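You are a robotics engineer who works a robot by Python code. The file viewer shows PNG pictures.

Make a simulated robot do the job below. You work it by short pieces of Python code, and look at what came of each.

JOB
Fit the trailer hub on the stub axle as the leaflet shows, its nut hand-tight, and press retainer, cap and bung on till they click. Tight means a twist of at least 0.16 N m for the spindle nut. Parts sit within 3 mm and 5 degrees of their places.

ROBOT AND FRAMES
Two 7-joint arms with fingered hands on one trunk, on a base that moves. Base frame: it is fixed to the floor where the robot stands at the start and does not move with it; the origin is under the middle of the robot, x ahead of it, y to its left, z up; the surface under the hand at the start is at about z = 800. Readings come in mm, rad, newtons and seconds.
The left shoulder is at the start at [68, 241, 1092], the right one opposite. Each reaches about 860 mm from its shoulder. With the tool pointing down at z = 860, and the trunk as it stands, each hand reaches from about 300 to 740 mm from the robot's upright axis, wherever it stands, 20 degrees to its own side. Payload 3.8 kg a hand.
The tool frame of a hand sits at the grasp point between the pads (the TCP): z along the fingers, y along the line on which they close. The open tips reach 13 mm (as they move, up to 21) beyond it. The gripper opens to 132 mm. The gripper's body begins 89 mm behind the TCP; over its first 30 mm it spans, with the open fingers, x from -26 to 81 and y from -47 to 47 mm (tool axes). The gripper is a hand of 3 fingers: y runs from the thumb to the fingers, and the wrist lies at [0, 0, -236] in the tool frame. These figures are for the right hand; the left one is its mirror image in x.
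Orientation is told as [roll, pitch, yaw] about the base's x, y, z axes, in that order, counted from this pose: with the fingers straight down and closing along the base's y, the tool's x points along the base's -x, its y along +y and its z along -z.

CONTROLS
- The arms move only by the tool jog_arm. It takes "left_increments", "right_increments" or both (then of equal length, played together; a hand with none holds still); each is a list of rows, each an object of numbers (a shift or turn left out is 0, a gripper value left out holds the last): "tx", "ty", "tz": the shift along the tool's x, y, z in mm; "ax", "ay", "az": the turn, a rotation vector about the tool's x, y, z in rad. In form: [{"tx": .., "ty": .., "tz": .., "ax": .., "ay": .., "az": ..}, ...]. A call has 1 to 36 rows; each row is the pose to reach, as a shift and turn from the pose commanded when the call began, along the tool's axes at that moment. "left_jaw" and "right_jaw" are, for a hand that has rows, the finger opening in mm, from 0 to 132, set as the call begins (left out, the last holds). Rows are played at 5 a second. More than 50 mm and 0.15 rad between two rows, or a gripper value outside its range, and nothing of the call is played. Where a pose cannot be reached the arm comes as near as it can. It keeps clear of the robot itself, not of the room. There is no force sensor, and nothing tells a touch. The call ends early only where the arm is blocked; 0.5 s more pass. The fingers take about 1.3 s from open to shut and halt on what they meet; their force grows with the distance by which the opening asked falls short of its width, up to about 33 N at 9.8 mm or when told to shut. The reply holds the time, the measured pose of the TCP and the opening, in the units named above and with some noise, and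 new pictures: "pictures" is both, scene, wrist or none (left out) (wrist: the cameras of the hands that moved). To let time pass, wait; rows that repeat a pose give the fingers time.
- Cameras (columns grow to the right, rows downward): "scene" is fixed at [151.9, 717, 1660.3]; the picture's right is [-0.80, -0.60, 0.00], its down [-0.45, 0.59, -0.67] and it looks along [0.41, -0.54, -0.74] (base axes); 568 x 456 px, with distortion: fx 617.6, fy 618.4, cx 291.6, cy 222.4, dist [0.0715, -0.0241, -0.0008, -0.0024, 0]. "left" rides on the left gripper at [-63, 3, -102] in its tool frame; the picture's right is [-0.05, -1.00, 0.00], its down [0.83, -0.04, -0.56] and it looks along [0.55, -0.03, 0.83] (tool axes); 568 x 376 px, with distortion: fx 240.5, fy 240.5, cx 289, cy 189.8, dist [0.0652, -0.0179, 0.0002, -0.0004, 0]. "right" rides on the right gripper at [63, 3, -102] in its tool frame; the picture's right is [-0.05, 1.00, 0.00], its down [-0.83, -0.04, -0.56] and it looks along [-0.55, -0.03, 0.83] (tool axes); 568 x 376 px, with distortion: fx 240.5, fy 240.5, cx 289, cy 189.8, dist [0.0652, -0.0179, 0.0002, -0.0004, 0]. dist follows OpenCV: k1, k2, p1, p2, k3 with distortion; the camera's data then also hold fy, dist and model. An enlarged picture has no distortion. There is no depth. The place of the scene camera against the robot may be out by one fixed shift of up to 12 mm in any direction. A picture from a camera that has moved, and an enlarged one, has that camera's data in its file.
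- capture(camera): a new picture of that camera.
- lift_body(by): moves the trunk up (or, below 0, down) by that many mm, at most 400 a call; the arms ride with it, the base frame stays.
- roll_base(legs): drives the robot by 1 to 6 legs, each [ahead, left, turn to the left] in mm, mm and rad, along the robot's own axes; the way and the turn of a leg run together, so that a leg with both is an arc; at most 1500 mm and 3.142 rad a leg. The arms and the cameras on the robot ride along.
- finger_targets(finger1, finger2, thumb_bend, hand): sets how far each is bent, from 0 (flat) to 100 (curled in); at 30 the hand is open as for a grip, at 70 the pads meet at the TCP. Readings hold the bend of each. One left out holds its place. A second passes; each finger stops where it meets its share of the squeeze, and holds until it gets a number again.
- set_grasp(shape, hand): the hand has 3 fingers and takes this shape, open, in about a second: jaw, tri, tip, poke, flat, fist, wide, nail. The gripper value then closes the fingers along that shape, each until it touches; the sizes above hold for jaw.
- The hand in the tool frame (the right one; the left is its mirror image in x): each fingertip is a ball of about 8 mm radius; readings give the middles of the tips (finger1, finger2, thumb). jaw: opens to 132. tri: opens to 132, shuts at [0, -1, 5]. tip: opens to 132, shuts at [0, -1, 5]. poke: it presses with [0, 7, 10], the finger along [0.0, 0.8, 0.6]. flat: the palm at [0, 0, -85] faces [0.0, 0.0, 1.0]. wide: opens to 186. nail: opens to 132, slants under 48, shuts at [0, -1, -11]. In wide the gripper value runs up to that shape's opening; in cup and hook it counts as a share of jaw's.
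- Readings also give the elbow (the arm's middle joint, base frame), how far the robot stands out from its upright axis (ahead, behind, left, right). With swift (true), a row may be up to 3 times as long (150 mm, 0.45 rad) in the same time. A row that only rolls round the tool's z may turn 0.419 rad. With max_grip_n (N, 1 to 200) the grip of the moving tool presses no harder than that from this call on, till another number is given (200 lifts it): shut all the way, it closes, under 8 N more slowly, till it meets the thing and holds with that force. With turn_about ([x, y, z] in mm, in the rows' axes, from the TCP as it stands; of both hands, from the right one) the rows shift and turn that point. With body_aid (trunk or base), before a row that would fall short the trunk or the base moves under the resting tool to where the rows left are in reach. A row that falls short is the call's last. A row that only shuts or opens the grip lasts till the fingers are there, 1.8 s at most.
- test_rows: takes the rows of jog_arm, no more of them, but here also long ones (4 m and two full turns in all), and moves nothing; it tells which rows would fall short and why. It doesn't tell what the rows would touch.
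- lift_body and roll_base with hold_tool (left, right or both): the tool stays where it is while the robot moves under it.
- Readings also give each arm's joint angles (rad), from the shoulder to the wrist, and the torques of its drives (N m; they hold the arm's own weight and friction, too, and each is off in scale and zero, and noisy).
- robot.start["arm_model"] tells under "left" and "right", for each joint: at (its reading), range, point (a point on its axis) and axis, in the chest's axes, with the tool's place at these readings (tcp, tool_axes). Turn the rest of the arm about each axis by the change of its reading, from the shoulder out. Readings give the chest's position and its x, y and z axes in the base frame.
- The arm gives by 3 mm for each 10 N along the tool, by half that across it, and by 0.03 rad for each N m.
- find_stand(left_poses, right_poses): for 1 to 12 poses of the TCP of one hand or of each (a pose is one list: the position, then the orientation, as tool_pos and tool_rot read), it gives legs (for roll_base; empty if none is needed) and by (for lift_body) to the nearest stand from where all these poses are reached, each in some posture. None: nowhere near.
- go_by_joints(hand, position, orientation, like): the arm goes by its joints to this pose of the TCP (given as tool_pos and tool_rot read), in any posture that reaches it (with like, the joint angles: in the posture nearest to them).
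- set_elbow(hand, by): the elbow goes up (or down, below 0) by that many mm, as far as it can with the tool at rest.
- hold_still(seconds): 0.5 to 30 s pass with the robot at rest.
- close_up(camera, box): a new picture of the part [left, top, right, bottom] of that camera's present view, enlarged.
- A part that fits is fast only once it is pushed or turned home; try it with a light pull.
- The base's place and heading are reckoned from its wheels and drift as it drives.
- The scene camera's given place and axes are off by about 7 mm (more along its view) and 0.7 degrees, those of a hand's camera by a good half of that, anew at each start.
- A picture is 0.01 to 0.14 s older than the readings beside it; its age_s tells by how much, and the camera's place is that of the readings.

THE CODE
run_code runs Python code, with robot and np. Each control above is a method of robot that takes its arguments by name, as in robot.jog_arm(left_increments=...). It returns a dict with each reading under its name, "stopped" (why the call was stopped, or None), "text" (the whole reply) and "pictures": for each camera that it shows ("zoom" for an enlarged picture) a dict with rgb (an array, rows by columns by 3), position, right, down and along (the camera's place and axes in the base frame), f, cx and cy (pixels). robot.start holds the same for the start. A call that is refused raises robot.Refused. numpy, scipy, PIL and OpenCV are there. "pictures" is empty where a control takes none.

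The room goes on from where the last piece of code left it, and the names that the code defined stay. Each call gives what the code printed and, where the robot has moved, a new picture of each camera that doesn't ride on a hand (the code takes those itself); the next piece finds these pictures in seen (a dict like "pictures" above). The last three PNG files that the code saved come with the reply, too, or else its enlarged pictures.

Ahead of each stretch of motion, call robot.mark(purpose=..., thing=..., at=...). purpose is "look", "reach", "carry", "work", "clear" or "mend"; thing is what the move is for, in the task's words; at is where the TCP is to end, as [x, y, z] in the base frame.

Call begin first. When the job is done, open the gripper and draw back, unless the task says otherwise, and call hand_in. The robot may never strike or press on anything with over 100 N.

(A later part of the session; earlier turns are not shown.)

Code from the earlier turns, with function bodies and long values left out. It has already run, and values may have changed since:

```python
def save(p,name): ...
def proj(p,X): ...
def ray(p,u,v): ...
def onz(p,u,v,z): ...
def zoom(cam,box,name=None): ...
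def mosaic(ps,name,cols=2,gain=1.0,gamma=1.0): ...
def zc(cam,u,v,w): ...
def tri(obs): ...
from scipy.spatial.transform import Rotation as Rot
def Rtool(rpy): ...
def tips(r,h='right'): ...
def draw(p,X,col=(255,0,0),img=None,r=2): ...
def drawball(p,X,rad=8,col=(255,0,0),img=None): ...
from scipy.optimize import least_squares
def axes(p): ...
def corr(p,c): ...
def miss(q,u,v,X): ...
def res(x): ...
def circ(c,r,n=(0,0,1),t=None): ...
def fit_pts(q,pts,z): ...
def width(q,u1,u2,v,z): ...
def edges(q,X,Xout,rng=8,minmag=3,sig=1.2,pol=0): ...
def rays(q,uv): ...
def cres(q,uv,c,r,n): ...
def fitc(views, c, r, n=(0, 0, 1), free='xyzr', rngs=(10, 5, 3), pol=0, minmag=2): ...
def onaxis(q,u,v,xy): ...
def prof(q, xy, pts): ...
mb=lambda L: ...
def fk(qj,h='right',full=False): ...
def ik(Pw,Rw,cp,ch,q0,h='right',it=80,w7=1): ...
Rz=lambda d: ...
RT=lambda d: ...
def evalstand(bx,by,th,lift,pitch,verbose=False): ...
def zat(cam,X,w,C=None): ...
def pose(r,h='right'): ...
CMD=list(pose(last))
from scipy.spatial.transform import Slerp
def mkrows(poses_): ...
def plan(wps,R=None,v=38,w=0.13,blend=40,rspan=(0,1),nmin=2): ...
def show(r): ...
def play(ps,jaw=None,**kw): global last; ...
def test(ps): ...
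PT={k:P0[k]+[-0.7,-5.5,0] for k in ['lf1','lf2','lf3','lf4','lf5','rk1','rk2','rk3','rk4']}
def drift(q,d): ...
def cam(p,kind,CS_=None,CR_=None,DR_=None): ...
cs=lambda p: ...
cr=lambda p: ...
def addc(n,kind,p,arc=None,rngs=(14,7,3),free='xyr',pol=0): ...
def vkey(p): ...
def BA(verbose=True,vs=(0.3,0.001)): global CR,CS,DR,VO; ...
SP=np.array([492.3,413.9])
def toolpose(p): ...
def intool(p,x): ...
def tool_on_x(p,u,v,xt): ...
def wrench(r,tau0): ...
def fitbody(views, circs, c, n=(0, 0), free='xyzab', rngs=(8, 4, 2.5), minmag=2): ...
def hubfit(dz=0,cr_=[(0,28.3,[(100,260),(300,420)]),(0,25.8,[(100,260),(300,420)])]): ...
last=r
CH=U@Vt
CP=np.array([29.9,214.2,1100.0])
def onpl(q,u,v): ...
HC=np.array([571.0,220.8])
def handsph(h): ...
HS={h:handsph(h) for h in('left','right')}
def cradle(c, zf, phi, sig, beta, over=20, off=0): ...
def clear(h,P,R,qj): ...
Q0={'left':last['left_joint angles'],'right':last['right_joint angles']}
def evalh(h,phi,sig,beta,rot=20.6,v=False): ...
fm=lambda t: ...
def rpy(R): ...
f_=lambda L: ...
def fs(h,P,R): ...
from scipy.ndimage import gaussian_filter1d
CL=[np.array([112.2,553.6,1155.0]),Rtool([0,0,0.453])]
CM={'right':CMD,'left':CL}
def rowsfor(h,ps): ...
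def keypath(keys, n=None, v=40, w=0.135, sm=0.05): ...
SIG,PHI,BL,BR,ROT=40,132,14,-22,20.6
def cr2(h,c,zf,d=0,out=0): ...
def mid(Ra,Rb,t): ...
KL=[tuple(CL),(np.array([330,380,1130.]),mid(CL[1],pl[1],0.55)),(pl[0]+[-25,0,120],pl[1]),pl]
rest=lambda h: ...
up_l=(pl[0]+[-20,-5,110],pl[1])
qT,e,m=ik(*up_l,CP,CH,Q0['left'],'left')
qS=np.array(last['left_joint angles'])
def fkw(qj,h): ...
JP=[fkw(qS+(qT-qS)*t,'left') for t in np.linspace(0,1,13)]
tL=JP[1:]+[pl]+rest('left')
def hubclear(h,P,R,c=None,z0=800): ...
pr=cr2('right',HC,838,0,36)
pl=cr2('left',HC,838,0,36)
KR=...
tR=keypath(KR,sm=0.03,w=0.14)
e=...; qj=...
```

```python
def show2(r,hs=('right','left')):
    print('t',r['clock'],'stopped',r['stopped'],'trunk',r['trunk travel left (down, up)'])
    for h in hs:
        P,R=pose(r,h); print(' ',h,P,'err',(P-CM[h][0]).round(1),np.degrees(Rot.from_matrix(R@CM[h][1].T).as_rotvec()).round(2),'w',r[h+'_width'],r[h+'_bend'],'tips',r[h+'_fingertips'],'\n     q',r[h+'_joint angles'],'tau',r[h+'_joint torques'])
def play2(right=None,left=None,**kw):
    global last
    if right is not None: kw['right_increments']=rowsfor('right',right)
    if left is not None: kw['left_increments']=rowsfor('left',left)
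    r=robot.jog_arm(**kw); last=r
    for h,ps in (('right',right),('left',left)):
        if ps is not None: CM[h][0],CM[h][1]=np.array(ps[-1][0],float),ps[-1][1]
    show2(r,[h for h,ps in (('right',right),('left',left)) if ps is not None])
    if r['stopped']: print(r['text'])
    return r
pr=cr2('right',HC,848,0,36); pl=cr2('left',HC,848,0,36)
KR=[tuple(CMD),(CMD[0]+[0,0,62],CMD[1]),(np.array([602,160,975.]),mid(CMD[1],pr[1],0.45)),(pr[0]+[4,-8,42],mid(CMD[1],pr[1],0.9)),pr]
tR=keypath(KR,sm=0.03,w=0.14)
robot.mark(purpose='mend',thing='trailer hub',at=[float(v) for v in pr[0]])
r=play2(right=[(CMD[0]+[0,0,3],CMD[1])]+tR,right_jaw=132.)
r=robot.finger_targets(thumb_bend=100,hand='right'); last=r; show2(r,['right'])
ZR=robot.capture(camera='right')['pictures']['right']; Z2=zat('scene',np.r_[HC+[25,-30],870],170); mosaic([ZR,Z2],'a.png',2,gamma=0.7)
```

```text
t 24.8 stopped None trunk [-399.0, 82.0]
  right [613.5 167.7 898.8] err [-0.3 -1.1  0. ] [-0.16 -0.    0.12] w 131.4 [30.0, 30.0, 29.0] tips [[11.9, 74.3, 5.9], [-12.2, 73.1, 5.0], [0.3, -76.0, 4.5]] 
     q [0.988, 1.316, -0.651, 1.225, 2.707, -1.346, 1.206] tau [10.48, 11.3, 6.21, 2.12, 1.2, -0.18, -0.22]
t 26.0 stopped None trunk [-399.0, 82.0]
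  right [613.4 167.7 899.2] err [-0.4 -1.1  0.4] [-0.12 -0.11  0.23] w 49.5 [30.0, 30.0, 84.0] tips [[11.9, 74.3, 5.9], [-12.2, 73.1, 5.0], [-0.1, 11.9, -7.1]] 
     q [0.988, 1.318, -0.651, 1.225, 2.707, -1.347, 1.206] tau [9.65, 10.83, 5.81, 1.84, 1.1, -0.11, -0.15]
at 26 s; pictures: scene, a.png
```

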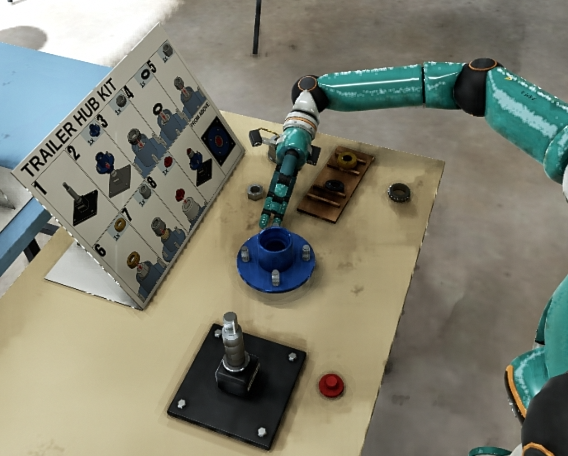

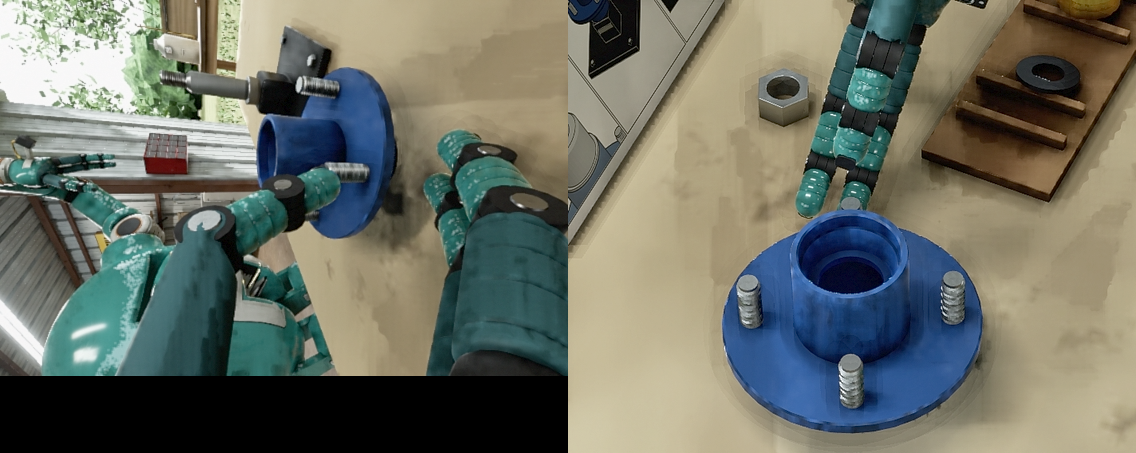

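```python
# side view of the spindle, for calibration
ZS1=zat('right',np.r_[SP,960],90); ZS2=zat('right',np.r_[SP,850],130); ZS3=zat('right',np.r_[HC,850],230)
def prof_draw(q,xy,prof_,img=None):
    im=np.ascontiguousarray((255*(q['rgb']/255.)**0.7).astype(np.uint8)) if img is None else img
    for z,r_ in prof_: im=draw(q,circ(np.r_[xy,z],r_),(255,0,0),im,0.6)
    return im
SPP=[(982,7.5),(980,9.5),(952,9.5),(946.8,13.4),(873,18.8)]
mosaic([prof_draw(cr(ZS1),SP,SPP),draw(cr(ZS2),np.array([PT['b%d'%i] for i in range(4)]),(0,255,0),prof_draw(cr(ZS2),SP,SPP),3),prof_draw(cr(ZS3),HC,[(898,28.3),(848.5,65.4),(840,65.4),(800,30)])],'a.png',3)
up_l=(pl[0]+[-20,-5,100],pl[1]); qT,e,m=ik(*up_l,CP,CH,Q0['left'],'left')
robot.mark(purpose='mend',thing='trailer hub',at=[float(v) for v in up_l[0]])
r=robot.go_by_joints(hand='left',position=[float(v) for v in up_l[0]],orientation=[float(v) for v in rpy(up_l[1])],like=[float(v) for v in qT]); last=r
CL[0],CL[1]=up_l; show2(r); print(r['left_elbow'])
```

```text
t 31.9 stopped None trunk [-399.0, 82.0]
  right [613.  167.6 901.3] err [-0.8 -1.2  2.5] [-0.09 -0.28  0.1 ] w 48.2 [30.0, 30.0, 100.0] tips [[11.9, 74.3, 5.9], [-12.2, 73.1, 5.0], [0.0, 28.8, -35.6]] 
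     q [0.979, 1.309, -0.63, 1.225, 2.693, -1.351, 1.215] tau [8.88, 10.38, 5.23, 1.89, 0.99, -0.25, -0.15]
  left [503.9 265.3 999.8] err [-0.4  0.5  0.8] [-0.2   0.12 -0.11] w 132.1 [30.0, 30.0, 30.0] tips [[-12.6, 74.6, 4.9], [12.1, 73.8, 5.6], [-0.1, -75.0, 4.4]] 
     q [1.993, 0.808, -1.517, 2.114, 0.253, -0.663, -1.784] tau [14.71, 4.85, 7.6, -0.91, -0.63, -0.01, -0.1]
[208.1, 660.5, 1143.0]
at 32 s; pictures: scene, a.png
```

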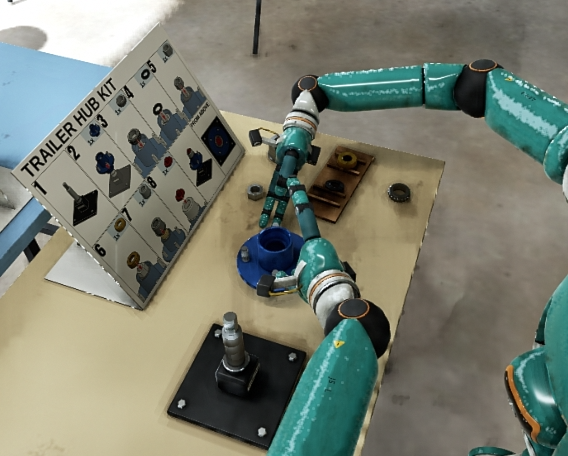

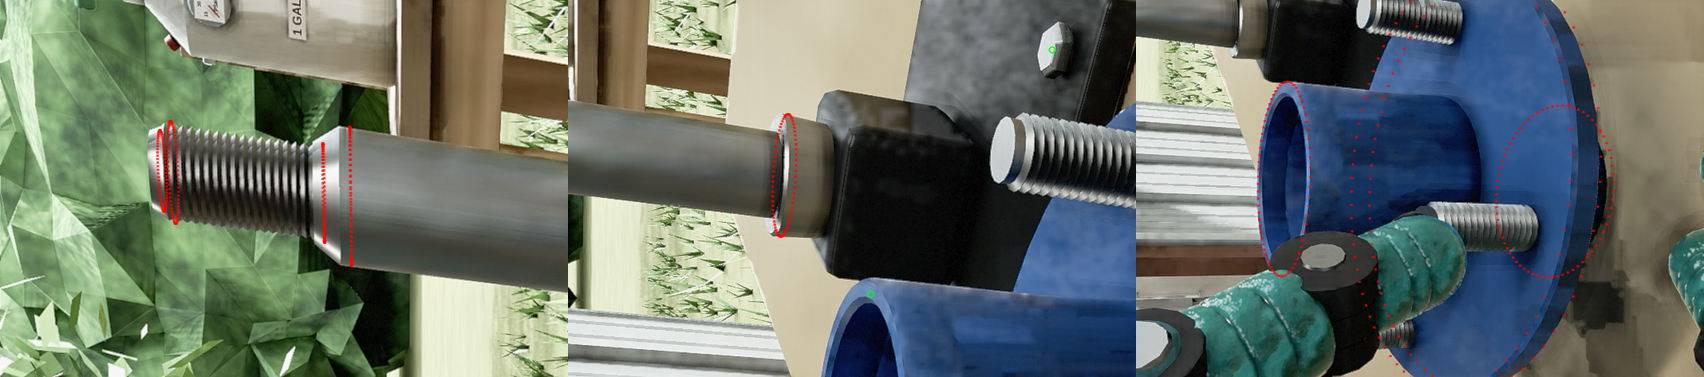

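```python
ZR=robot.capture(camera='right')['pictures']['right']; ZLc=robot.capture(camera='left')['pictures']['left']
Zt=zc('right',300,200,240)
tR=[pr]+rest('right'); tL=[pl]+rest('left')
print(robot.test_rows(right_increments=rowsfor('right',tR),left_increments=rowsfor('left',tL))['text'])
mosaic([ZR,Zt,ZLc,zoom('left',[100,0,568,310])],'a.png',2,gamma=0.7)
```

```text
every row is in reach
left fingertips at the last pose, as now bent (base frame): [[451.0, 454.0, 872.0], [444.0, 432.0, 868.0], [487.0, 408.0, 1010.0]]
right fingertips at the last pose, as now bent (base frame): [[551.0, 404.0, 874.0], [535.0, 387.0, 868.0], [552.0, 369.0, 926.0]]
at 32 s; pictures: scene, a.png
```

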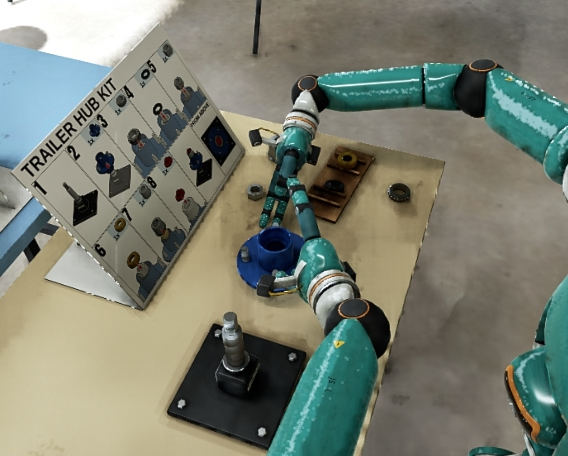

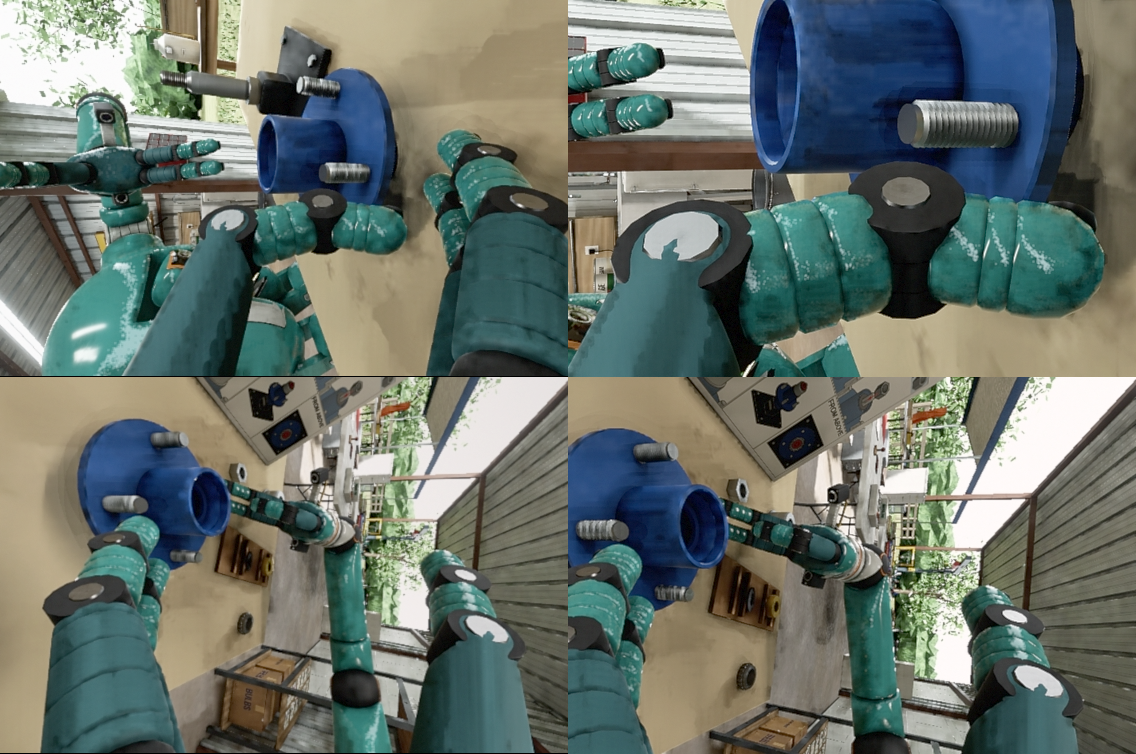

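```python
J2=tool_on_x(Zt,907-568,190,10.5); J1=tool_on_x(Zt,683-568,238,11.5); print(J2,J1)
tipT=np.array([0,28.8,-35.6]); J2[0]=J1[0]=0
HS0={h:HS[h].copy() for h in HS}
keep=np.array([not(s[0]==0 and s[3]==11) for s in HS['right']])
HS['right']=np.r_[HS['right'][keep],[np.r_[a+(b-a)*t,rr] for a,b,rr in [(tipT,J2,9),(J2,J1,10),(J1,np.array([0,-35,-92]),11)] for t in np.linspace(0,1,5)]]
P,R=cr2('right',HC,841)
for n,X in [('tip',tipT),('J2',J2),('J1',J1)]:
    W=P+R@X; print(n,W.round(1),np.linalg.norm(W[:2]-HC).round(1),np.degrees(np.arctan2(*(W[:2]-HC)[::-1])).round())
def upperclear(h,P,R):
    S=HS[h]; k=~(np.abs(S[:,0])==12); old=HS[h]; HS[h]=S[k]; d=hubclear(h,P,R); HS[h]=old; return round(d,1)
for zf,o in [(848,36),(838,25),(837,10),(837,0),(841,0),(849,0)]:
    print(zf,o,[(upperclear(h,*cr2(h,HC,zf,0,o)),round(hubclear(h,*cr2(h,HC,zf,0,o)),1),np.round(clear(h,*cr2(h,HC,zf,0,o),ik(*cr2(h,HC,zf,0,o),CP,CH,last[h+'_joint angles'],h)[0])[:2])) for h in('right','left')])
Z2=zat('scene',np.r_[HC,870],110); Z1=zat('right',np.r_[HC,860],230)
x,e,i2=fitbody([cs(Z2),cr(Z1)],[[(0,28.3,[(-60,100)]),(0,25.8,[(-60,100)])],[(0,28.3,None),(-49.5,65.4,[(-40,30)])]],np.r_[HC,898],free='xyz'); print(x,e); mosaic(i2,'a.png',2)
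```

```text
[ 10.5   7.2 -31.7] [ 11.5 -24.4 -41.6]
tip [611.2 158.4 875.8] 74.2 -57.0
J2 [602.6 165.9 894.6] 63.4 -60.0
J1 [595.3 162.8 926.7] 62.9 -67.0
848 36 [(np.float64(39.6), np.float64(15.0), array([64., 16.])), (np.float64(58.8), np.float64(15.4), array([-6., 16.]))]
838 25 [(np.float64(25.7), np.float64(15.1), array([66.,  6.])), (np.float64(48.4), np.float64(15.7), array([-0.,  6.]))]
837 10 [(np.float64(13.3), np.float64(6.3), array([69.,  5.])), (np.float64(46.7), np.float64(6.0), array([10.,  5.]))]
837 0 [(np.float64(6.5), np.float64(-0.9), array([71.,  5.])), (np.float64(46.1), np.float64(-0.4), array([18.,  5.]))]
841 0 [(np.float64(8.0), np.float64(-3.5), array([73.,  9.])), (np.float64(50.1), np.float64(-3.0), array([18.,  9.]))]
849 0 [(np.float64(11.5), np.float64(-6.7), array([79., 17.])), (np.float64(58.1), np.float64(-8.0), array([18., 17.]))]
[571.018 220.548 898.098   0.      0.   ] 0.098
at 32 s; pictures: a.png
```

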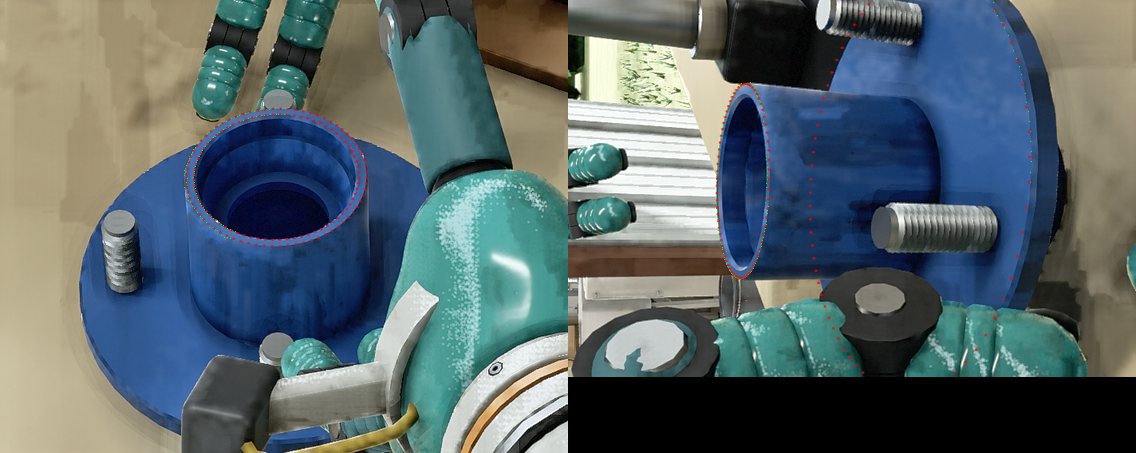

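```python
HC=np.array([571.0,220.6])
def off(pz,d): return (pz[0]+np.array(d,float),pz[1])
KL=[tuple(CL),off(cr2('left',HC,885),[-46,0,0]),off(cr2('left',HC,841),[-44,0,0]),off(cr2('left',HC,837.5),[-22,0,0]),cr2('left',HC,837.5)]
KR=[tuple(CMD),cr2('right',HC,839,0,30),cr2('right',HC,837.5,0,15),cr2('right',HC,837.5)]
tL=keypath(KL,12,sm=0.02); tR=keypath(KR,12,sm=0.02)
qL_=np.array(last['left_joint angles'])
for a,b in zip(tL,tR):
    qL_=ik(*a,CP,CH,qL_,'left',it=15)[0]
    print(a[0].round(),round(hubclear('left',*a),1),np.round(clear('left',*a,qL_)[:2]),'|',round(hubclear('right',*b),1))
print(robot.test_rows(right_increments=rowsfor('right',tR),left_increments=rowsfor('left',tL))['text'])
```

```text
[504. 263. 993.] 53.3 [ 46. 111.] | 15.0
[504. 259. 982.] 44.3 [39. 99.] | 15.4
[503. 254. 967.] 33.7 [33. 85.] | 16.5
[503. 249. 953.] 26.3 [29. 71.] | 16.4
[502. 244. 939.] 21.3 [29. 56.] | 14.0
[503. 243. 924.] 12.7 [28. 41.] | 11.2
[504. 243. 909.] 11.3 [28. 26.] | 8.8
[505. 243. 894.] 15.1 [27. 11.] | 6.7
[518. 243. 890.] 11.6 [22.  7.] | 4.5
[533. 243. 889.] 5.0 [18.  6.] | 1.7
[543. 243. 889.] 1.3 [18.  6.] | -0.1
[548. 243. 889.] -0.6 [19.  6.] | -1.2
every row is in reach
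left fingertips at the last pose, as now bent (base frame): [[547.0, 273.0, 820.0], [532.0, 254.0, 816.0], [564.0, 217.0, 957.0]]
right fingertips at the last pose, as now bent (base frame): [[623.0, 190.0, 822.0], [602.0, 180.0, 816.0], [611.0, 157.0, 873.0]]
at 32 s; pictures: scene
```

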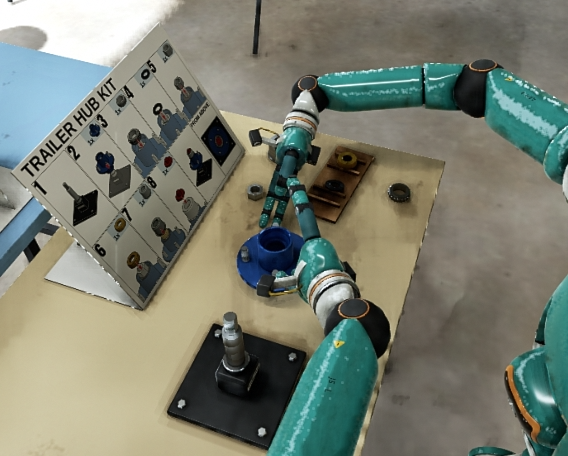

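```python
robot.mark(purpose='reach',thing='trailer hub',at=[float(v) for v in tR[-1][0]])
r=play2(right=tR,left=tL); tau0={h:np.array(r[h+'_joint torques']) for h in('left','right')}
def look3(X,name='a.png',wr=330,ws=150):
    a=zat('right',X,wr); p=robot.capture(camera='left')['pictures']['left']; u,v=proj(p,X)[0]; b=zc('left',u,v,wr); c=zat('scene',X,ws)
    if name: mosaic([a,b,c],name,3,gamma=0.7)
    return a,b,c
V=look3(np.r_[HC,850],wr=400)
```

```text
t 34.6 stopped None trunk [-399.0, 82.0]
  right [589.1 196.1 888.2] err [-0.6  0.8 -0.1] [-0.14 -0.18  0.1 ] w 48.2 [30.0, 30.0, 100.0] tips [[11.9, 74.3, 5.9], [-12.2, 73.1, 5.0], [0.0, 28.8, -35.6]] 
     q [0.836, 1.19, -0.375, 1.356, 2.48, -1.302, 1.36] tau [8.78, 10.47, 5.95, 2.7, 1.11, 0.03, -0.04]
  left [547.2 241.9 890.1] err [-1.2 -0.9  1.6] [-0.22  0.2  -0.15] w 132.1 [30.0, 30.0, 30.0] tips [[-12.6, 74.6, 4.9], [12.1, 73.8, 5.6], [-0.1, -75.0, 4.4]] 
     q [1.758, 0.593, -1.545, 1.822, -0.017, -0.572, -1.763] tau [16.3, 4.15, 7.73, 0.38, -0.5, -0.02, -0.09]
at 35 s; pictures: scene, a.png
```

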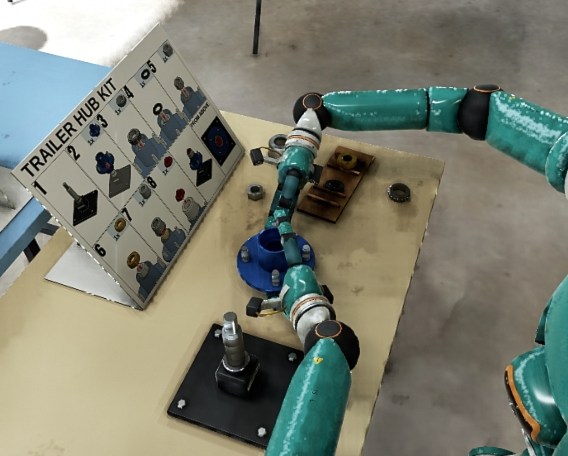

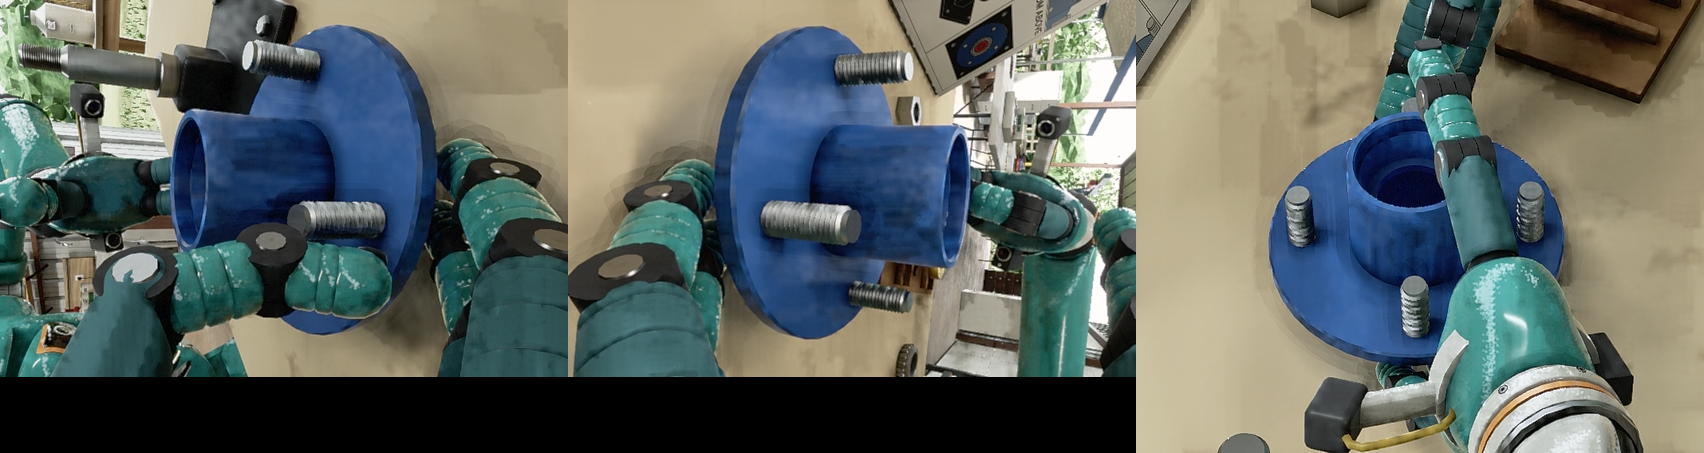

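```python
HRc=[(0,28.3,None),(0,25.8,None),(-49.5,64.6,[(-50,60)]),(-57,65.4,[(-50,20)])]
HLc=[(0,28.3,None),(0,25.8,None),(-49.5,64.6,[(50,210)]),(-57,65.4,[(80,170)])]
x,e,i1=fitbody([cr(V[0])],[HRc],np.r_[HC,898],rngs=(6,4,2.5)); print('right',x,e); XR0=x
x,e,i2=fitbody([V[1]],[HLc],np.r_[HC,898],rngs=(14,8,4,2.5)); print('left',x,e); XL0=x
Al=axes(V[1]); CLc=np.r_[Al.T@(np.r_[HC,898]-x[:3]),0,0,0]; print(CLc)
robot.mark(purpose='carry',thing='trailer hub',at=[float(v) for v in cr2('right',SP,897,ROT)[0]])
tR=keypath([tuple(CMD),cr2('right',HC,862,0,-2.5)],7); tL=keypath([tuple(CL),cr2('left',HC,862,0,-2.5)],7)
r=play2(right=tR,left=tL); print({h:np.array(r[h+'_joint torques'])-tau0[h] for h in tau0})
V=look3(np.r_[HC,870],'b.png',wr=400); mosaic(i1+i2,'a.png',2)
```

```text
right [571.031 220.821 898.246   0.005   0.004] 0.188
left [567.644 223.319 902.052  -0.004  -0.016] 0.24
[-2.375 -2.481  4.824  0.     0.     0.   ]
t 36.4 stopped None trunk [-399.0, 82.0]
  right [589.1 195.4 911.9] err [ 1.1 -1.8 -0.9] [-0.36  0.03 -0.09] w 51.7 [23.0, 23.0, 100.0] tips [[13.1, 80.6, 1.5], [-11.3, 82.4, 1.6], [0.0, 28.8, -35.6]] 
     q [0.846, 1.225, -0.354, 1.391, 2.492, -1.299, 1.41] tau [13.94, 10.38, 8.18, 5.11, 4.22, -0.14, -0.22]
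  left [549.2 242.6 908.1] err [-0.8  1.6 -4.9] [ 0.13  0.37 -0.04] w 132.2 [28.0, 28.0, 28.0] tips [[-11.9, 77.3, 4.3], [12.1, 76.0, 4.0], [-0.1, -75.0, 4.4]] 
     q [1.817, 0.609, -1.552, 1.848, 0.042, -0.59, -1.765] tau [21.47, 4.56, 13.38, 0.61, -1.98, 0.23, -0.18]
{'left': array([ 5.17,  0.41,  5.65,  0.23, -1.48,  0.25, -0.09]), 'right': array([ 5.16, -0.09,  2.23,  2.41,  3.11, -0.17, -0.18])}
at 36 s; pictures: scene, b.png, a.png
```

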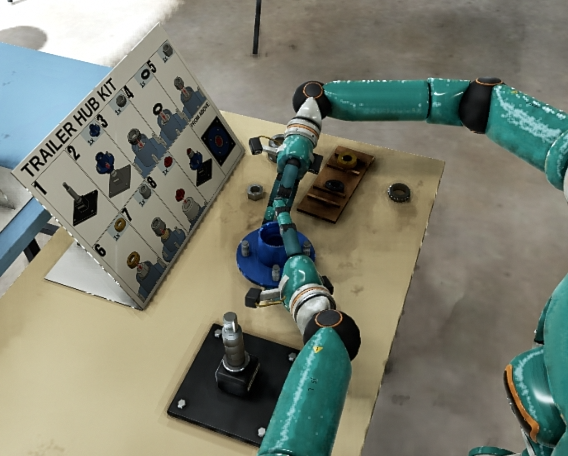

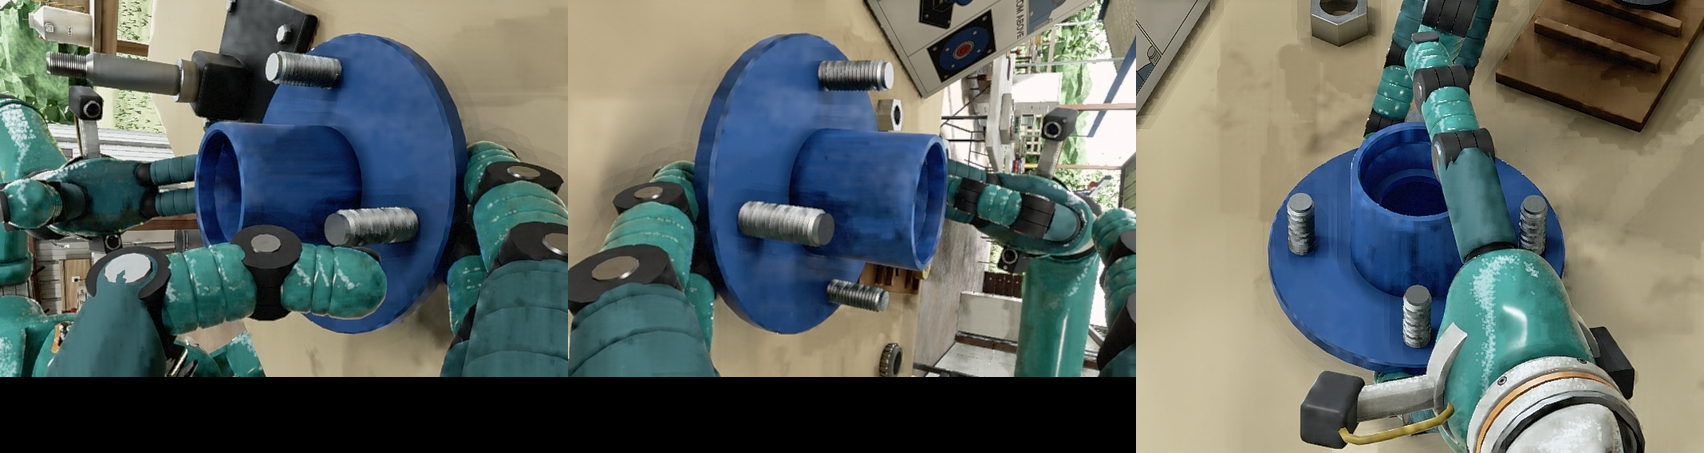

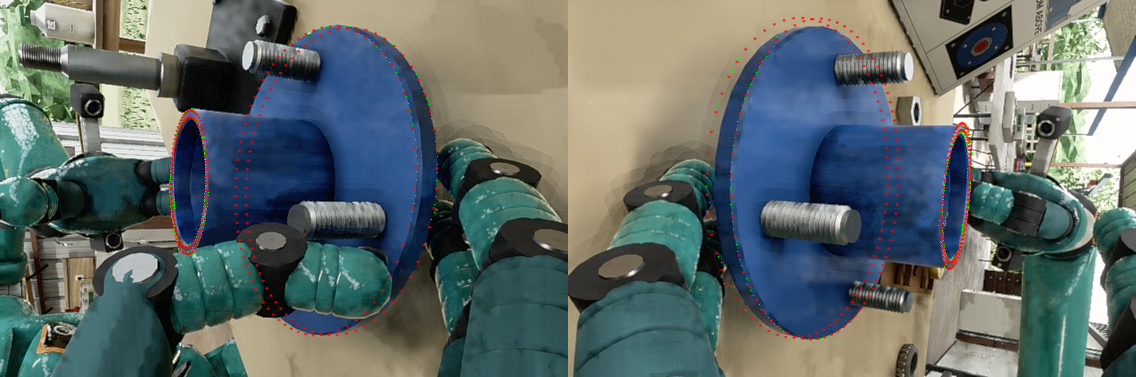

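```python
def hubpose(x): # x: rim centre xyz, tilt a,b, stud angle deg
    n=np.array([x[3],x[4],1]); n/=np.linalg.norm(n); return np.array(x[:3]),n
def studs(x,dz=-21.2):
    c,n=hubpose(x); return circ(c+dz*n,50.65,n,np.radians(x[5]+np.arange(4)*90))
def hubpnp(obs,x0):
    # obs: (q, idx or 'rim', u, v)
    def f(x):
        S=studs(x); return np.concatenate([miss(q,u,v,x[:3] if k=='rim' else S[k]) for q,k,u,v in obs])
    s=least_squares(f,x0,x_scale=[1,1,1,.02,.02,1]); return s.x,s.fun.round(1)
ob=[(cr(V[0]),0,273,67),(cr(V[0]),3,335,229),(cs(V[2]),0,1301-1136,203),(cs(V[2]),1,1417-1136,294),(cs(V[2]),2,1533-1136,204),(cr(V[0]),'rim',218,190)]
x,f=hubpnp(ob,np.r_[HC,905,0,0,41.5]); print(x,f)
Vs=zat('scene',np.r_[HC,880],95); Vr=zat('right',x[:3],200)
HSc=[(0,28.3,[(-40,140)]),(0,25.8,[(-40,140)]),(-49.5,64.6,[(0,130)])]
xx,e,i1=fitbody([cr(V[0]),cr(Vr),cs(Vs)],[HRc,HRc[:2],HSc],x[:3],x[3:5],rngs=(6,4,2.5)); print(xx,e,np.degrees(xx[3:]))
mosaic(i1,'a.png',3)
r=robot.hold_still(seconds=0.5); last=r; show2(r)
```

```text
[571.022 217.016 907.067  -0.016  -0.03   37.295] [ 0.6 -0.7  0.4 -0.5 -0.2 -0.3  0.1  0.4  0.9  0.1 -0.9  0.4]
[570.876 217.235 907.524  -0.032  -0.05 ] 0.258 [-1.862 -2.863]
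t 36.9 stopped None trunk [-399.0, 82.0]
  right [589.5 195.  911.5] err [ 1.5 -2.2 -1.3] [-0.39 -0.04 -0.11] w 51.5 [23.0, 23.0, 100.0] tips [[13.1, 80.6, 1.5], [-11.3, 82.4, 1.6], [0.0, 28.8, -35.6]] 
     q [0.846, 1.225, -0.354, 1.391, 2.491, -1.299, 1.41] tau [14.38, 10.45, 8.07, 4.78, 4.43, -0.17, -0.19]
  left [549.1 243.1 907.8] err [-0.9  2.1 -5.2] [0.29 0.39 0.09] w 132.2 [30.0, 30.0, 30.0] tips [[-11.4, 73.6, 6.0], [12.2, 72.7, 6.3], [-0.1, -75.0, 4.4]] 
     q [1.819, 0.611, -1.553, 1.85, 0.045, -0.59, -1.766] tau [21.41, 3.61, 13.67, 0.42, -2.05, 0.29, -0.11]
at 37 s; pictures: scene, a.png
```

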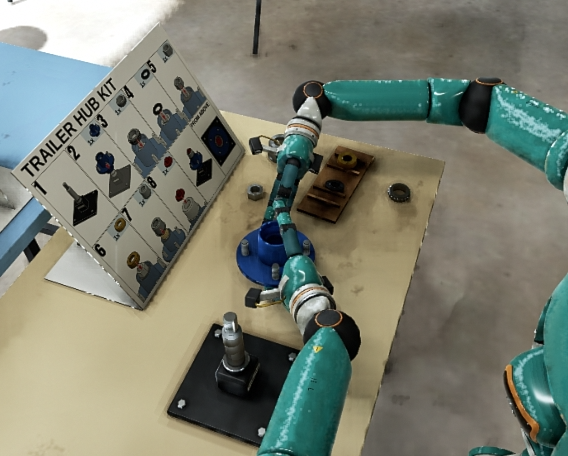

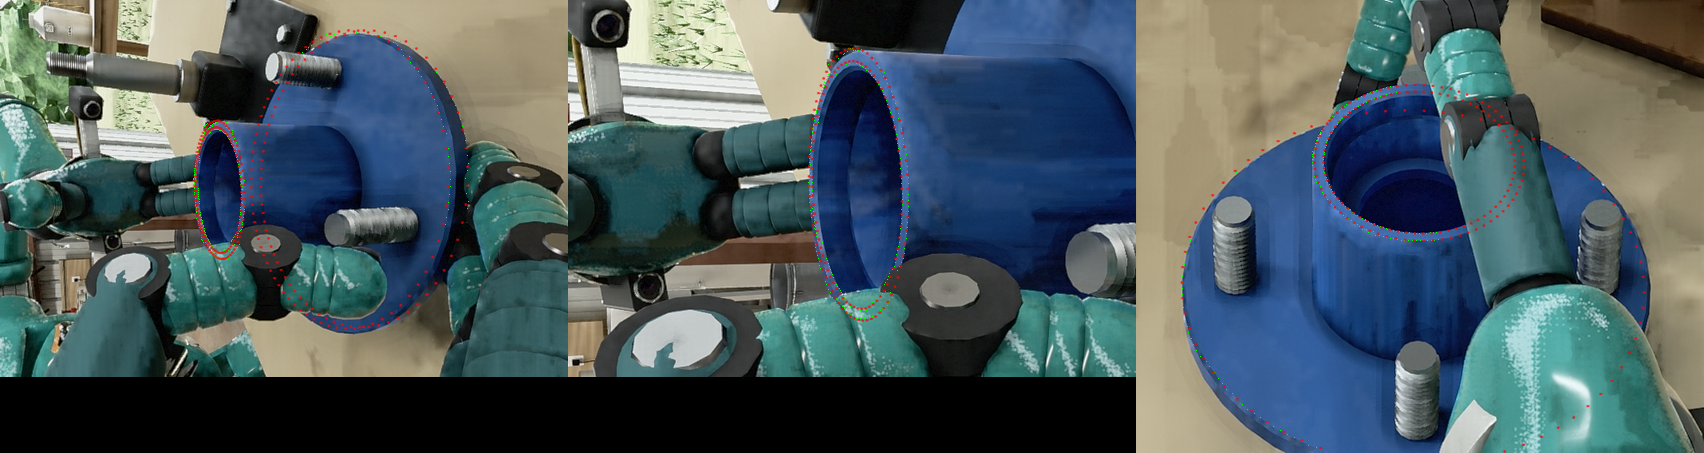

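```python
def zl(X,w,C=None):
    p=robot.capture(camera='left')['pictures']['left']; u,v=proj(corr(p,CLc),X)[0]; return zc('left',u,v,w)
cl=lambda p:corr(p,CLc)
def fithub(x,sel,rngs=(8,4,2.5),prior=None):
    # sel: list of (q, [items]); item = ('c',dz,r,arcs) or ('s',k)
    x=np.array(x,float)
    def geo(x,it):
        c,n=hubpose(x)
        return (c+it[1]*n,it[2],n,it[3]) if it[0]=='c' else (studs(x)[it[1]],4.95,n,None)
    for rng in rngs:
        E=[]
        for q,its in sel:
            for it in its:
                c,r_,n,arcs=geo(x,it); stp=3. if it[0]=='c' else 8.
                e=np.concatenate([edges(q,circ(c,r_,n,np.radians(np.arange(a,b,stp))),circ(c,r_+.5,n,np.radians(np.arange(a,b,stp))),rng,2) for a,b in(arcs or [(0,360)])])
                if len(e): E.append((q,it,e))
        f=lambda x:np.concatenate([cres(q,e,*geo(x,it)[:3]) for q,it,e in E])
        s=least_squares(f,x,loss='cauchy',f_scale=0.25,x_scale=[1,1,1,.02,.02,1]); x=s.x
    ims=[]
    for q,its in sel:
        im=np.ascontiguousarray((255*(q['rgb']/255.)**0.7).astype(np.uint8))
        for it in its: im=draw(q,circ(*geo(x,it)[:3]),(255,0,0),im,0.6)
        ims.append(im)
    return x,round(float(np.median(np.abs(s.fun))),3),ims
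x=np.array([571.0,217.0,907.5,-0.016,-0.03,37.3])
Vs=zat('scene',np.r_[HC,880],95); Vr=zat('right',x[:3],200); Vr2=zat('right',studs(x)[0],110); Vl=zl(x[:3]-[0,0,20],300)
RIM=lambda a=None:[('c',0,28.3,a),('c',0,25.8,a)]
sel=[(cs(Vs),RIM([(-40,140)])+[('s',0),('s',1),('s',2),('c',-49.5,64.6,[(0,130)])]),(cr(Vr),RIM([(-40,170)])+[('s',3)]),(cr(Vr2),[('s',0)])]
x,e,ims=fithub(x,sel); print(x,e,np.degrees(x[3:5])); XH=x
def report(x):
    c,n=hubpose(x); F=c-57*n; print('flange underside centre',F.round(1),'bottom',(c-98*n).round(1),'tilt',np.degrees(x[3:5]).round(1),'stud',round(x[5],1))
    for h in('right','left'):
        P,R=pose(last,h); T=P+np.array(last[h+'_fingertips'])[:2]@R.T; d=T-F; zz=d@n; rr=np.linalg.norm(d-zz[:,None]*n,axis=1)
        print(h,'tips R',rr.round(1),'dz',zz.round(1),'az',np.degrees(np.arctan2(d[:,1],d[:,0])).round())
report(x)
im=np.ascontiguousarray((255*(Vl['rgb']/255.)**0.7).astype(np.uint8)); im=draw(cl(Vl),np.r_[studs(x),circ(x[:3],28.3,hubpose(x)[1])],img=im,r=1)
mosaic(ims+[im],'a.png',2)
```

```text
[573.033 215.581 907.882  -0.005  -0.038  37.304] 0.155 [-0.267 -2.201]
flange underside centre [573.3 217.8 850.9] bottom [573.5 219.3 810. ] tilt [-0.3 -2.2] stud 37.3
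right tips R [63.  53.9] dz [-10.1 -17.1] az [-30. -51.]
left tips R [60.1 52.9] dz [-13.8 -15.9] az [115. 138.]
at 37 s; pictures: a.png
```

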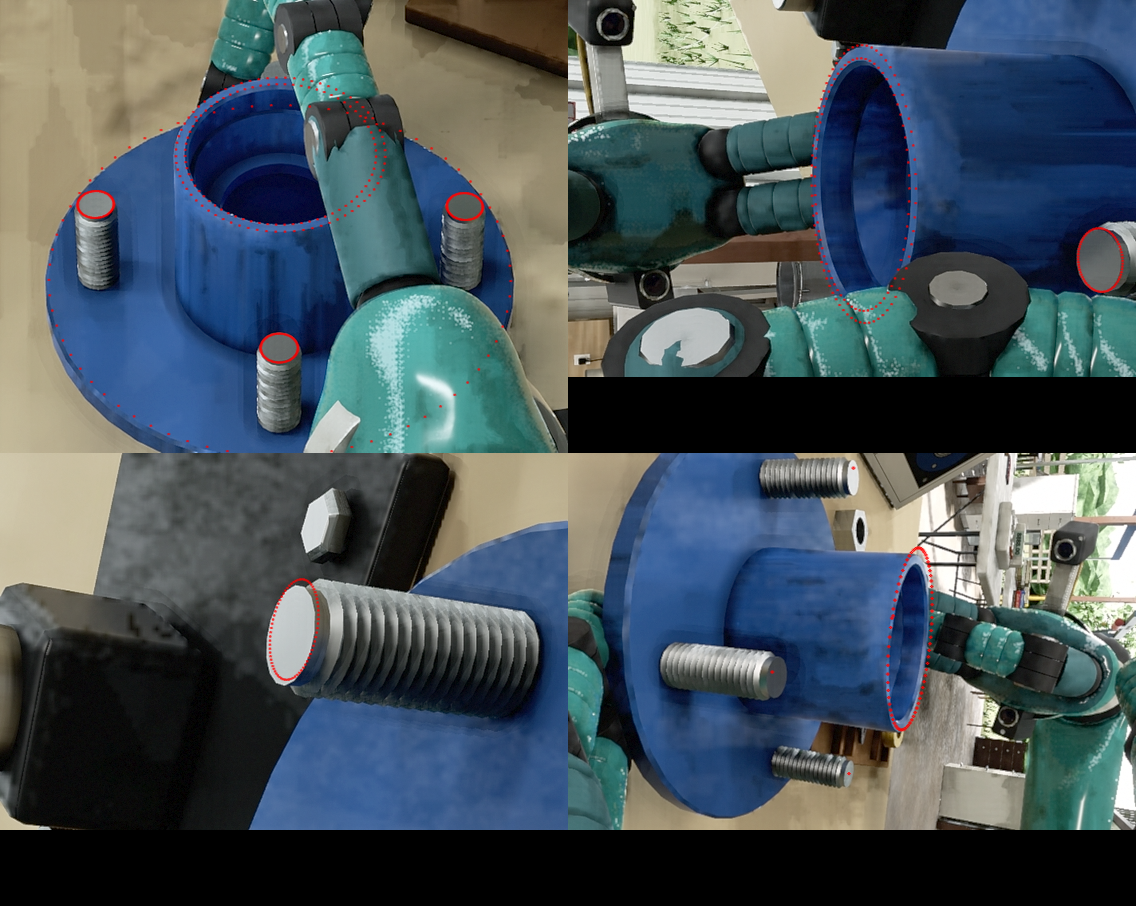

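```python
def rigid(F0,keysF,n,inward=(0,0),sm=0.06,v=25):
    # keysF: list of (flange centre, rotation matrix relative to now); returns rows for both hands
    path=keypath([(F0,np.eye(3))]+keysF,n,v=v,sm=sm); out_={}
    for h,inw in zip(('right','left'),inward):
        P,R=CM[h]; T=P+R@[0,74,5]; e=F0-T; e[2]=0; e/=np.linalg.norm(e)
        out_[h]=[(Fp+Rf@(P+e*inw*min(1,(i+1)/4)-F0),Rf@R) for i,(Fp,Rf) in enumerate(path)]
    return out_['right'],out_['left'],path
def level(x):
    n=hubpose(x)[1]; a=np.cross(n,[0,0,1]); return Rot.from_rotvec(a).as_matrix()
c,n=hubpose(XH); F0=c-57*n; Lv=level(XH)
keysF=[(F0+[0,0,50],Lv),(F0+[0,0,192],Lv),(np.r_[SP,1044],Rz(24)@Lv)]
tR,tL,pa=rigid(F0,keysF,24,inward=(3,2),sm=0.05)
qL_=np.array(last['left_joint angles']); qR_=np.array(last['right_joint angles'])
for a,b,(Fp,_) in zip(tL,tR,pa):
    qL_,e,m=ik(*a,CP,CH,qL_,'left',it=15); qR_,e2,m2=ik(*b,CP,CH,qR_,'right',it=15)
    print(Fp.round(),np.round(clear('left',*a,qL_)[0]),np.round(clear('right',*b,qR_)[0]),m.min().round(2),m2.min().round(2))
dn=lambda t:[(t[-1][0]-[0,0,k],t[-1][1]) for k in (40,80,120,160)]
print(robot.test_rows(right_increments=rowsfor('right',tR+dn(tR)),left_increments=rowsfor('left',tL+dn(tL)))['text'])
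```

```text
[573. 218. 858.] 21.0 106.0 0.66 0.49
[573. 218. 873.] 20.0 117.0 0.64 0.57
[573. 218. 891.] 24.0 130.0 0.63 0.57
[573. 218. 909.] 32.0 140.0 0.62 0.54
[573. 218. 927.] 44.0 150.0 0.6 0.51
[573. 218. 946.] 58.0 160.0 0.6 0.49
[573. 218. 964.] 73.0 168.0 0.59 0.48
[573. 218. 982.] 89.0 176.0 0.59 0.47
[ 573.  218. 1000.] 105.0 185.0 0.59 0.45
[ 573.  219. 1017.] 117.0 191.0 0.6 0.44
[ 571.  223. 1031.] 123.0 195.0 0.59 0.44
[ 567.  232. 1040.] 121.0 197.0 0.56 0.43
[ 562.  246. 1042.] 112.0 193.0 0.52 0.43
[ 555.  262. 1043.] 100.0 189.0 0.47 0.43
[ 548.  279. 1043.] 87.0 171.0 0.42 0.43
[ 541.  296. 1043.] 74.0 154.0 0.37 0.43
[ 534.  313. 1043.] 62.0 137.0 0.33 0.43
[ 527.  330. 1044.] 52.0 120.0 0.29 0.42
[ 520.  347. 1044.] 46.0 104.0 0.25 0.42
[ 513.  363. 1044.] 44.0 88.0 0.21 0.41
[ 506.  380. 1044.] 47.0 74.0 0.18 0.4
[ 499.  397. 1044.] 50.0 62.0 0.14 0.39
[ 495.  408. 1044.] 54.0 55.0 0.12 0.38
[ 492.  414. 1044.] 56.0 52.0 0.11 0.38
every row is in reach
left fingertips at the last pose, as now bent (base frame): [[451.0, 451.0, 875.0], [446.0, 428.0, 873.0], [487.0, 412.0, 1015.0]]
right fingertips at the last pose, as now bent (base frame): [[548.0, 408.0, 874.0], [533.0, 390.0, 868.0], [545.0, 377.0, 933.0]]
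at 37 s; pictures: scene
```

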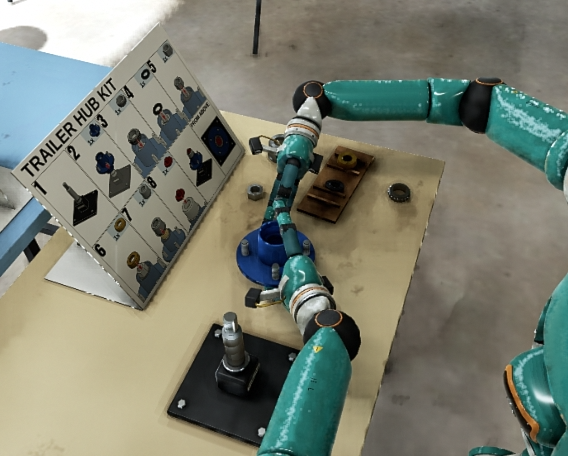

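```python
tR,tL,pa=rigid(F0,[(F0+[0,0,30],Lv)],6,inward=(3,2))
r=play2(right=tR,left=tL)
def measure(x,name='a.png'):
    Vs=zat('scene',x[:3]-[0,0,18],110); Vr=zat('right',x[:3],200); Vr2=zat('right',studs(x)[0],130); Vl=zl(x[:3]-[0,0,20],300)
    a=x[5]-37.3
    sel=[(cs(Vs),RIM([(-40,130)])+[('s',0),('s',1),('s',2),('c',-49.5,64.6,[(0,130)])]),(cr(Vr),RIM([(-40+a,170+a)])+[('s',3)]),(cr(Vr2),[('s',0)])]
    x,e,ims=fithub(x,sel,rngs=(16,10,5,2.5)); print(x,e); report(x)
    im=np.ascontiguousarray((255*(Vl['rgb']/255.)**0.7).astype(np.uint8)); im=draw(cl(Vl),np.r_[studs(x),circ(x[:3],28.3,hubpose(x)[1])],img=im,r=1)
    mosaic(ims+[im],name,2); return x,(Vs,Vr,Vr2,Vl)
XH,VV=measure(np.r_[F0+[0,0,30+57+1],0,0,37.3])
```

```text
t 38.5 stopped None trunk [-399.0, 82.0]
  right [588.7 198.1 942.8] err [ 2.8 -3.3 -0.6] [-0.62 -0.25 -0.16] w 52.0 [23.0, 22.0, 100.0] tips [[11.7, 81.4, 2.3], [-12.1, 83.3, 1.8], [0.0, 28.8, -35.6]] 
     q [0.894, 1.276, -0.353, 1.438, 2.484, -1.295, 1.511] tau [13.68, 9.73, 8.65, 5.35, 4.83, -0.13, -0.04]
  left [550.  244.7 938.2] err [-1.5  3.  -4. ] [0.28 0.73 0.29] w 131.7 [30.0, 30.0, 30.0] tips [[-12.3, 74.7, 5.1], [11.6, 74.5, 5.9], [-0.1, -75.0, 4.4]] 
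     q [1.868, 0.642, -1.534, 1.88, 0.106, -0.583, -1.747] tau [20.88, 3.08, 14.84, -0.16, -2.33, 0.47, -0.02]
[571.528 218.639 937.341  -0.014  -0.001  37.696] 0.13
flange underside centre [572.3 218.7 880.3] bottom [572.9 218.7 839.4] tilt [-0.8 -0. ] stud 37.7
right tips R [62.2 54.2] dz [-10.9 -17.4] az [-31. -52.]
left tips R [59.9 52.2] dz [-12.2 -14.9] az [115. 138.]
at 38 s; pictures: scene, a.png
```

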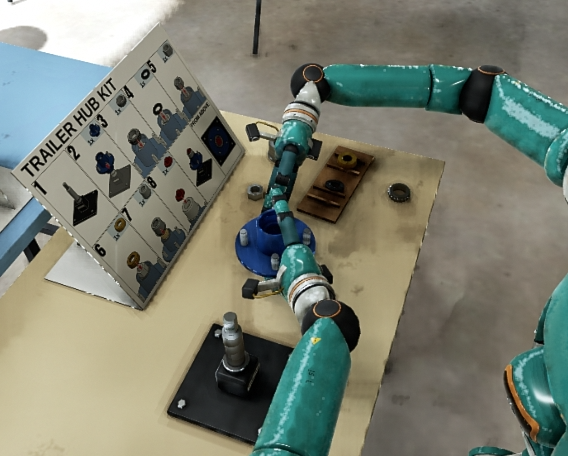

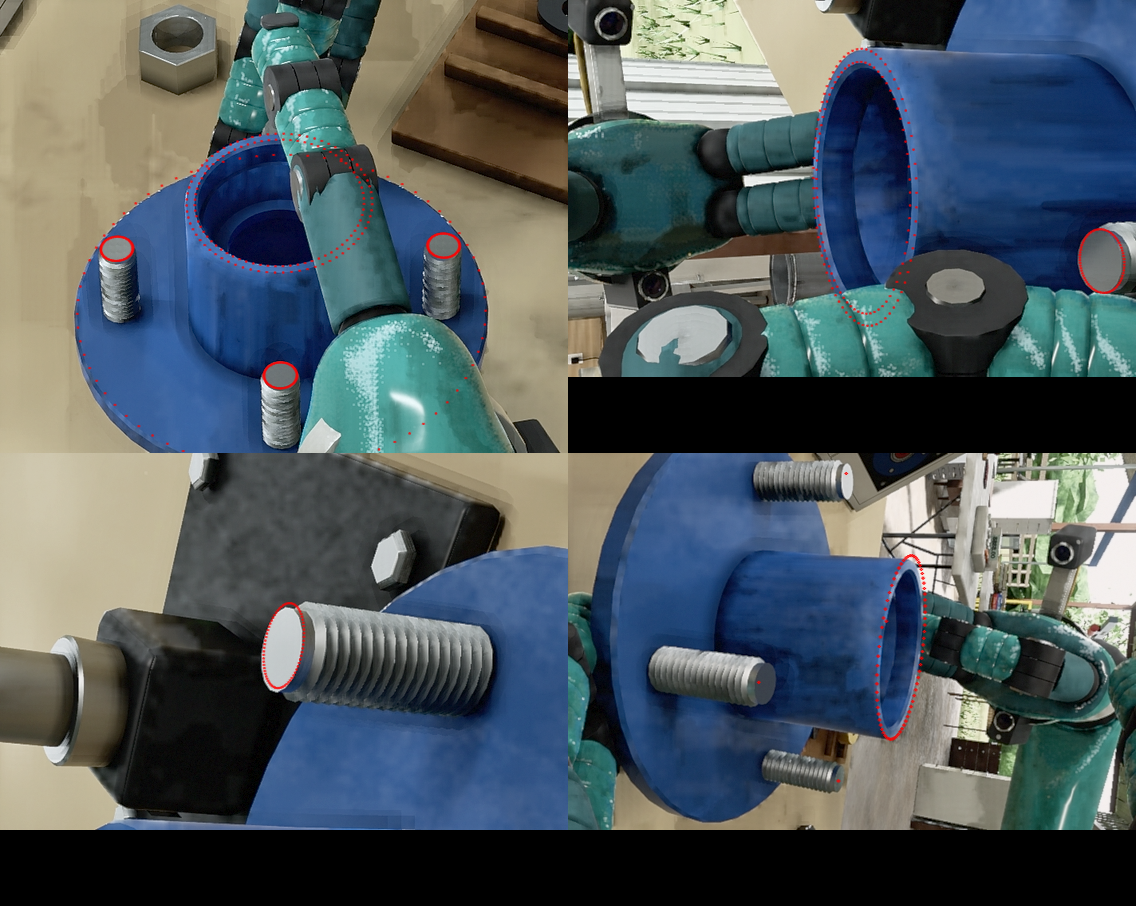

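```python
c,n=hubpose(XH); F0=c-57*n; Lv=level(XH)
tR,tL,pa=rigid(F0,[(np.r_[F0[:2],1040],Lv),(np.r_[SP,1042],Rz(24)@Lv)],22,sm=0.05)
robot.mark(purpose='carry',thing='trailer hub',at=[float(v) for v in tR[-1][0]-[0,0,145]])
r=play2(right=tR,left=tL)
XH,VV=measure(np.r_[SP,1099,0,0,61.7])
```

```text
t 43.3 stopped None trunk [-399.0, 82.0]
  right [ 516.3  402.1 1102.4] err [ 3.8 -2.  -2.5] [-0.72 -0.17  0.  ] w 52.3 [22.0, 21.0, 100.0] tips [[12.5, 83.5, 0.7], [-12.1, 83.3, 1.8], [0.0, 28.8, -35.6]] 
     q [1.667, 0.853, -0.621, 1.147, 2.381, -1.543, 1.81] tau [22.52, 2.21, 7.48, 5.25, 4.96, 0.95, 0.0]
  left [ 463.1  430.3 1100.3] err [-1.6  3.4 -3.9] [-0.2   0.81 -0.04] w 131.7 [30.0, 30.0, 30.0] tips [[-12.3, 74.7, 5.1], [11.3, 72.1, 6.0], [-0.1, -75.0, 4.4]] 
     q [2.307, 1.264, -1.576, 2.391, 0.574, -0.88, -1.658] tau [16.88, 1.9, 11.62, -5.12, -3.24, 0.27, 0.03]
[ 495.411  413.519 1099.559    0.039    0.001   60.584] 0.171
flange underside centre [ 493.2  413.5 1042.6] bottom [ 491.6  413.4 1001.6] tilt [2.3 0.1] stud 60.6
right tips R [63.7 53.6] dz [-12.3 -18.1] az [ -8. -29.]
left tips R [60.4 51.2] dz [-14.4 -15. ] az [138. 160.]
at 43 s; pictures: scene, a.png
```

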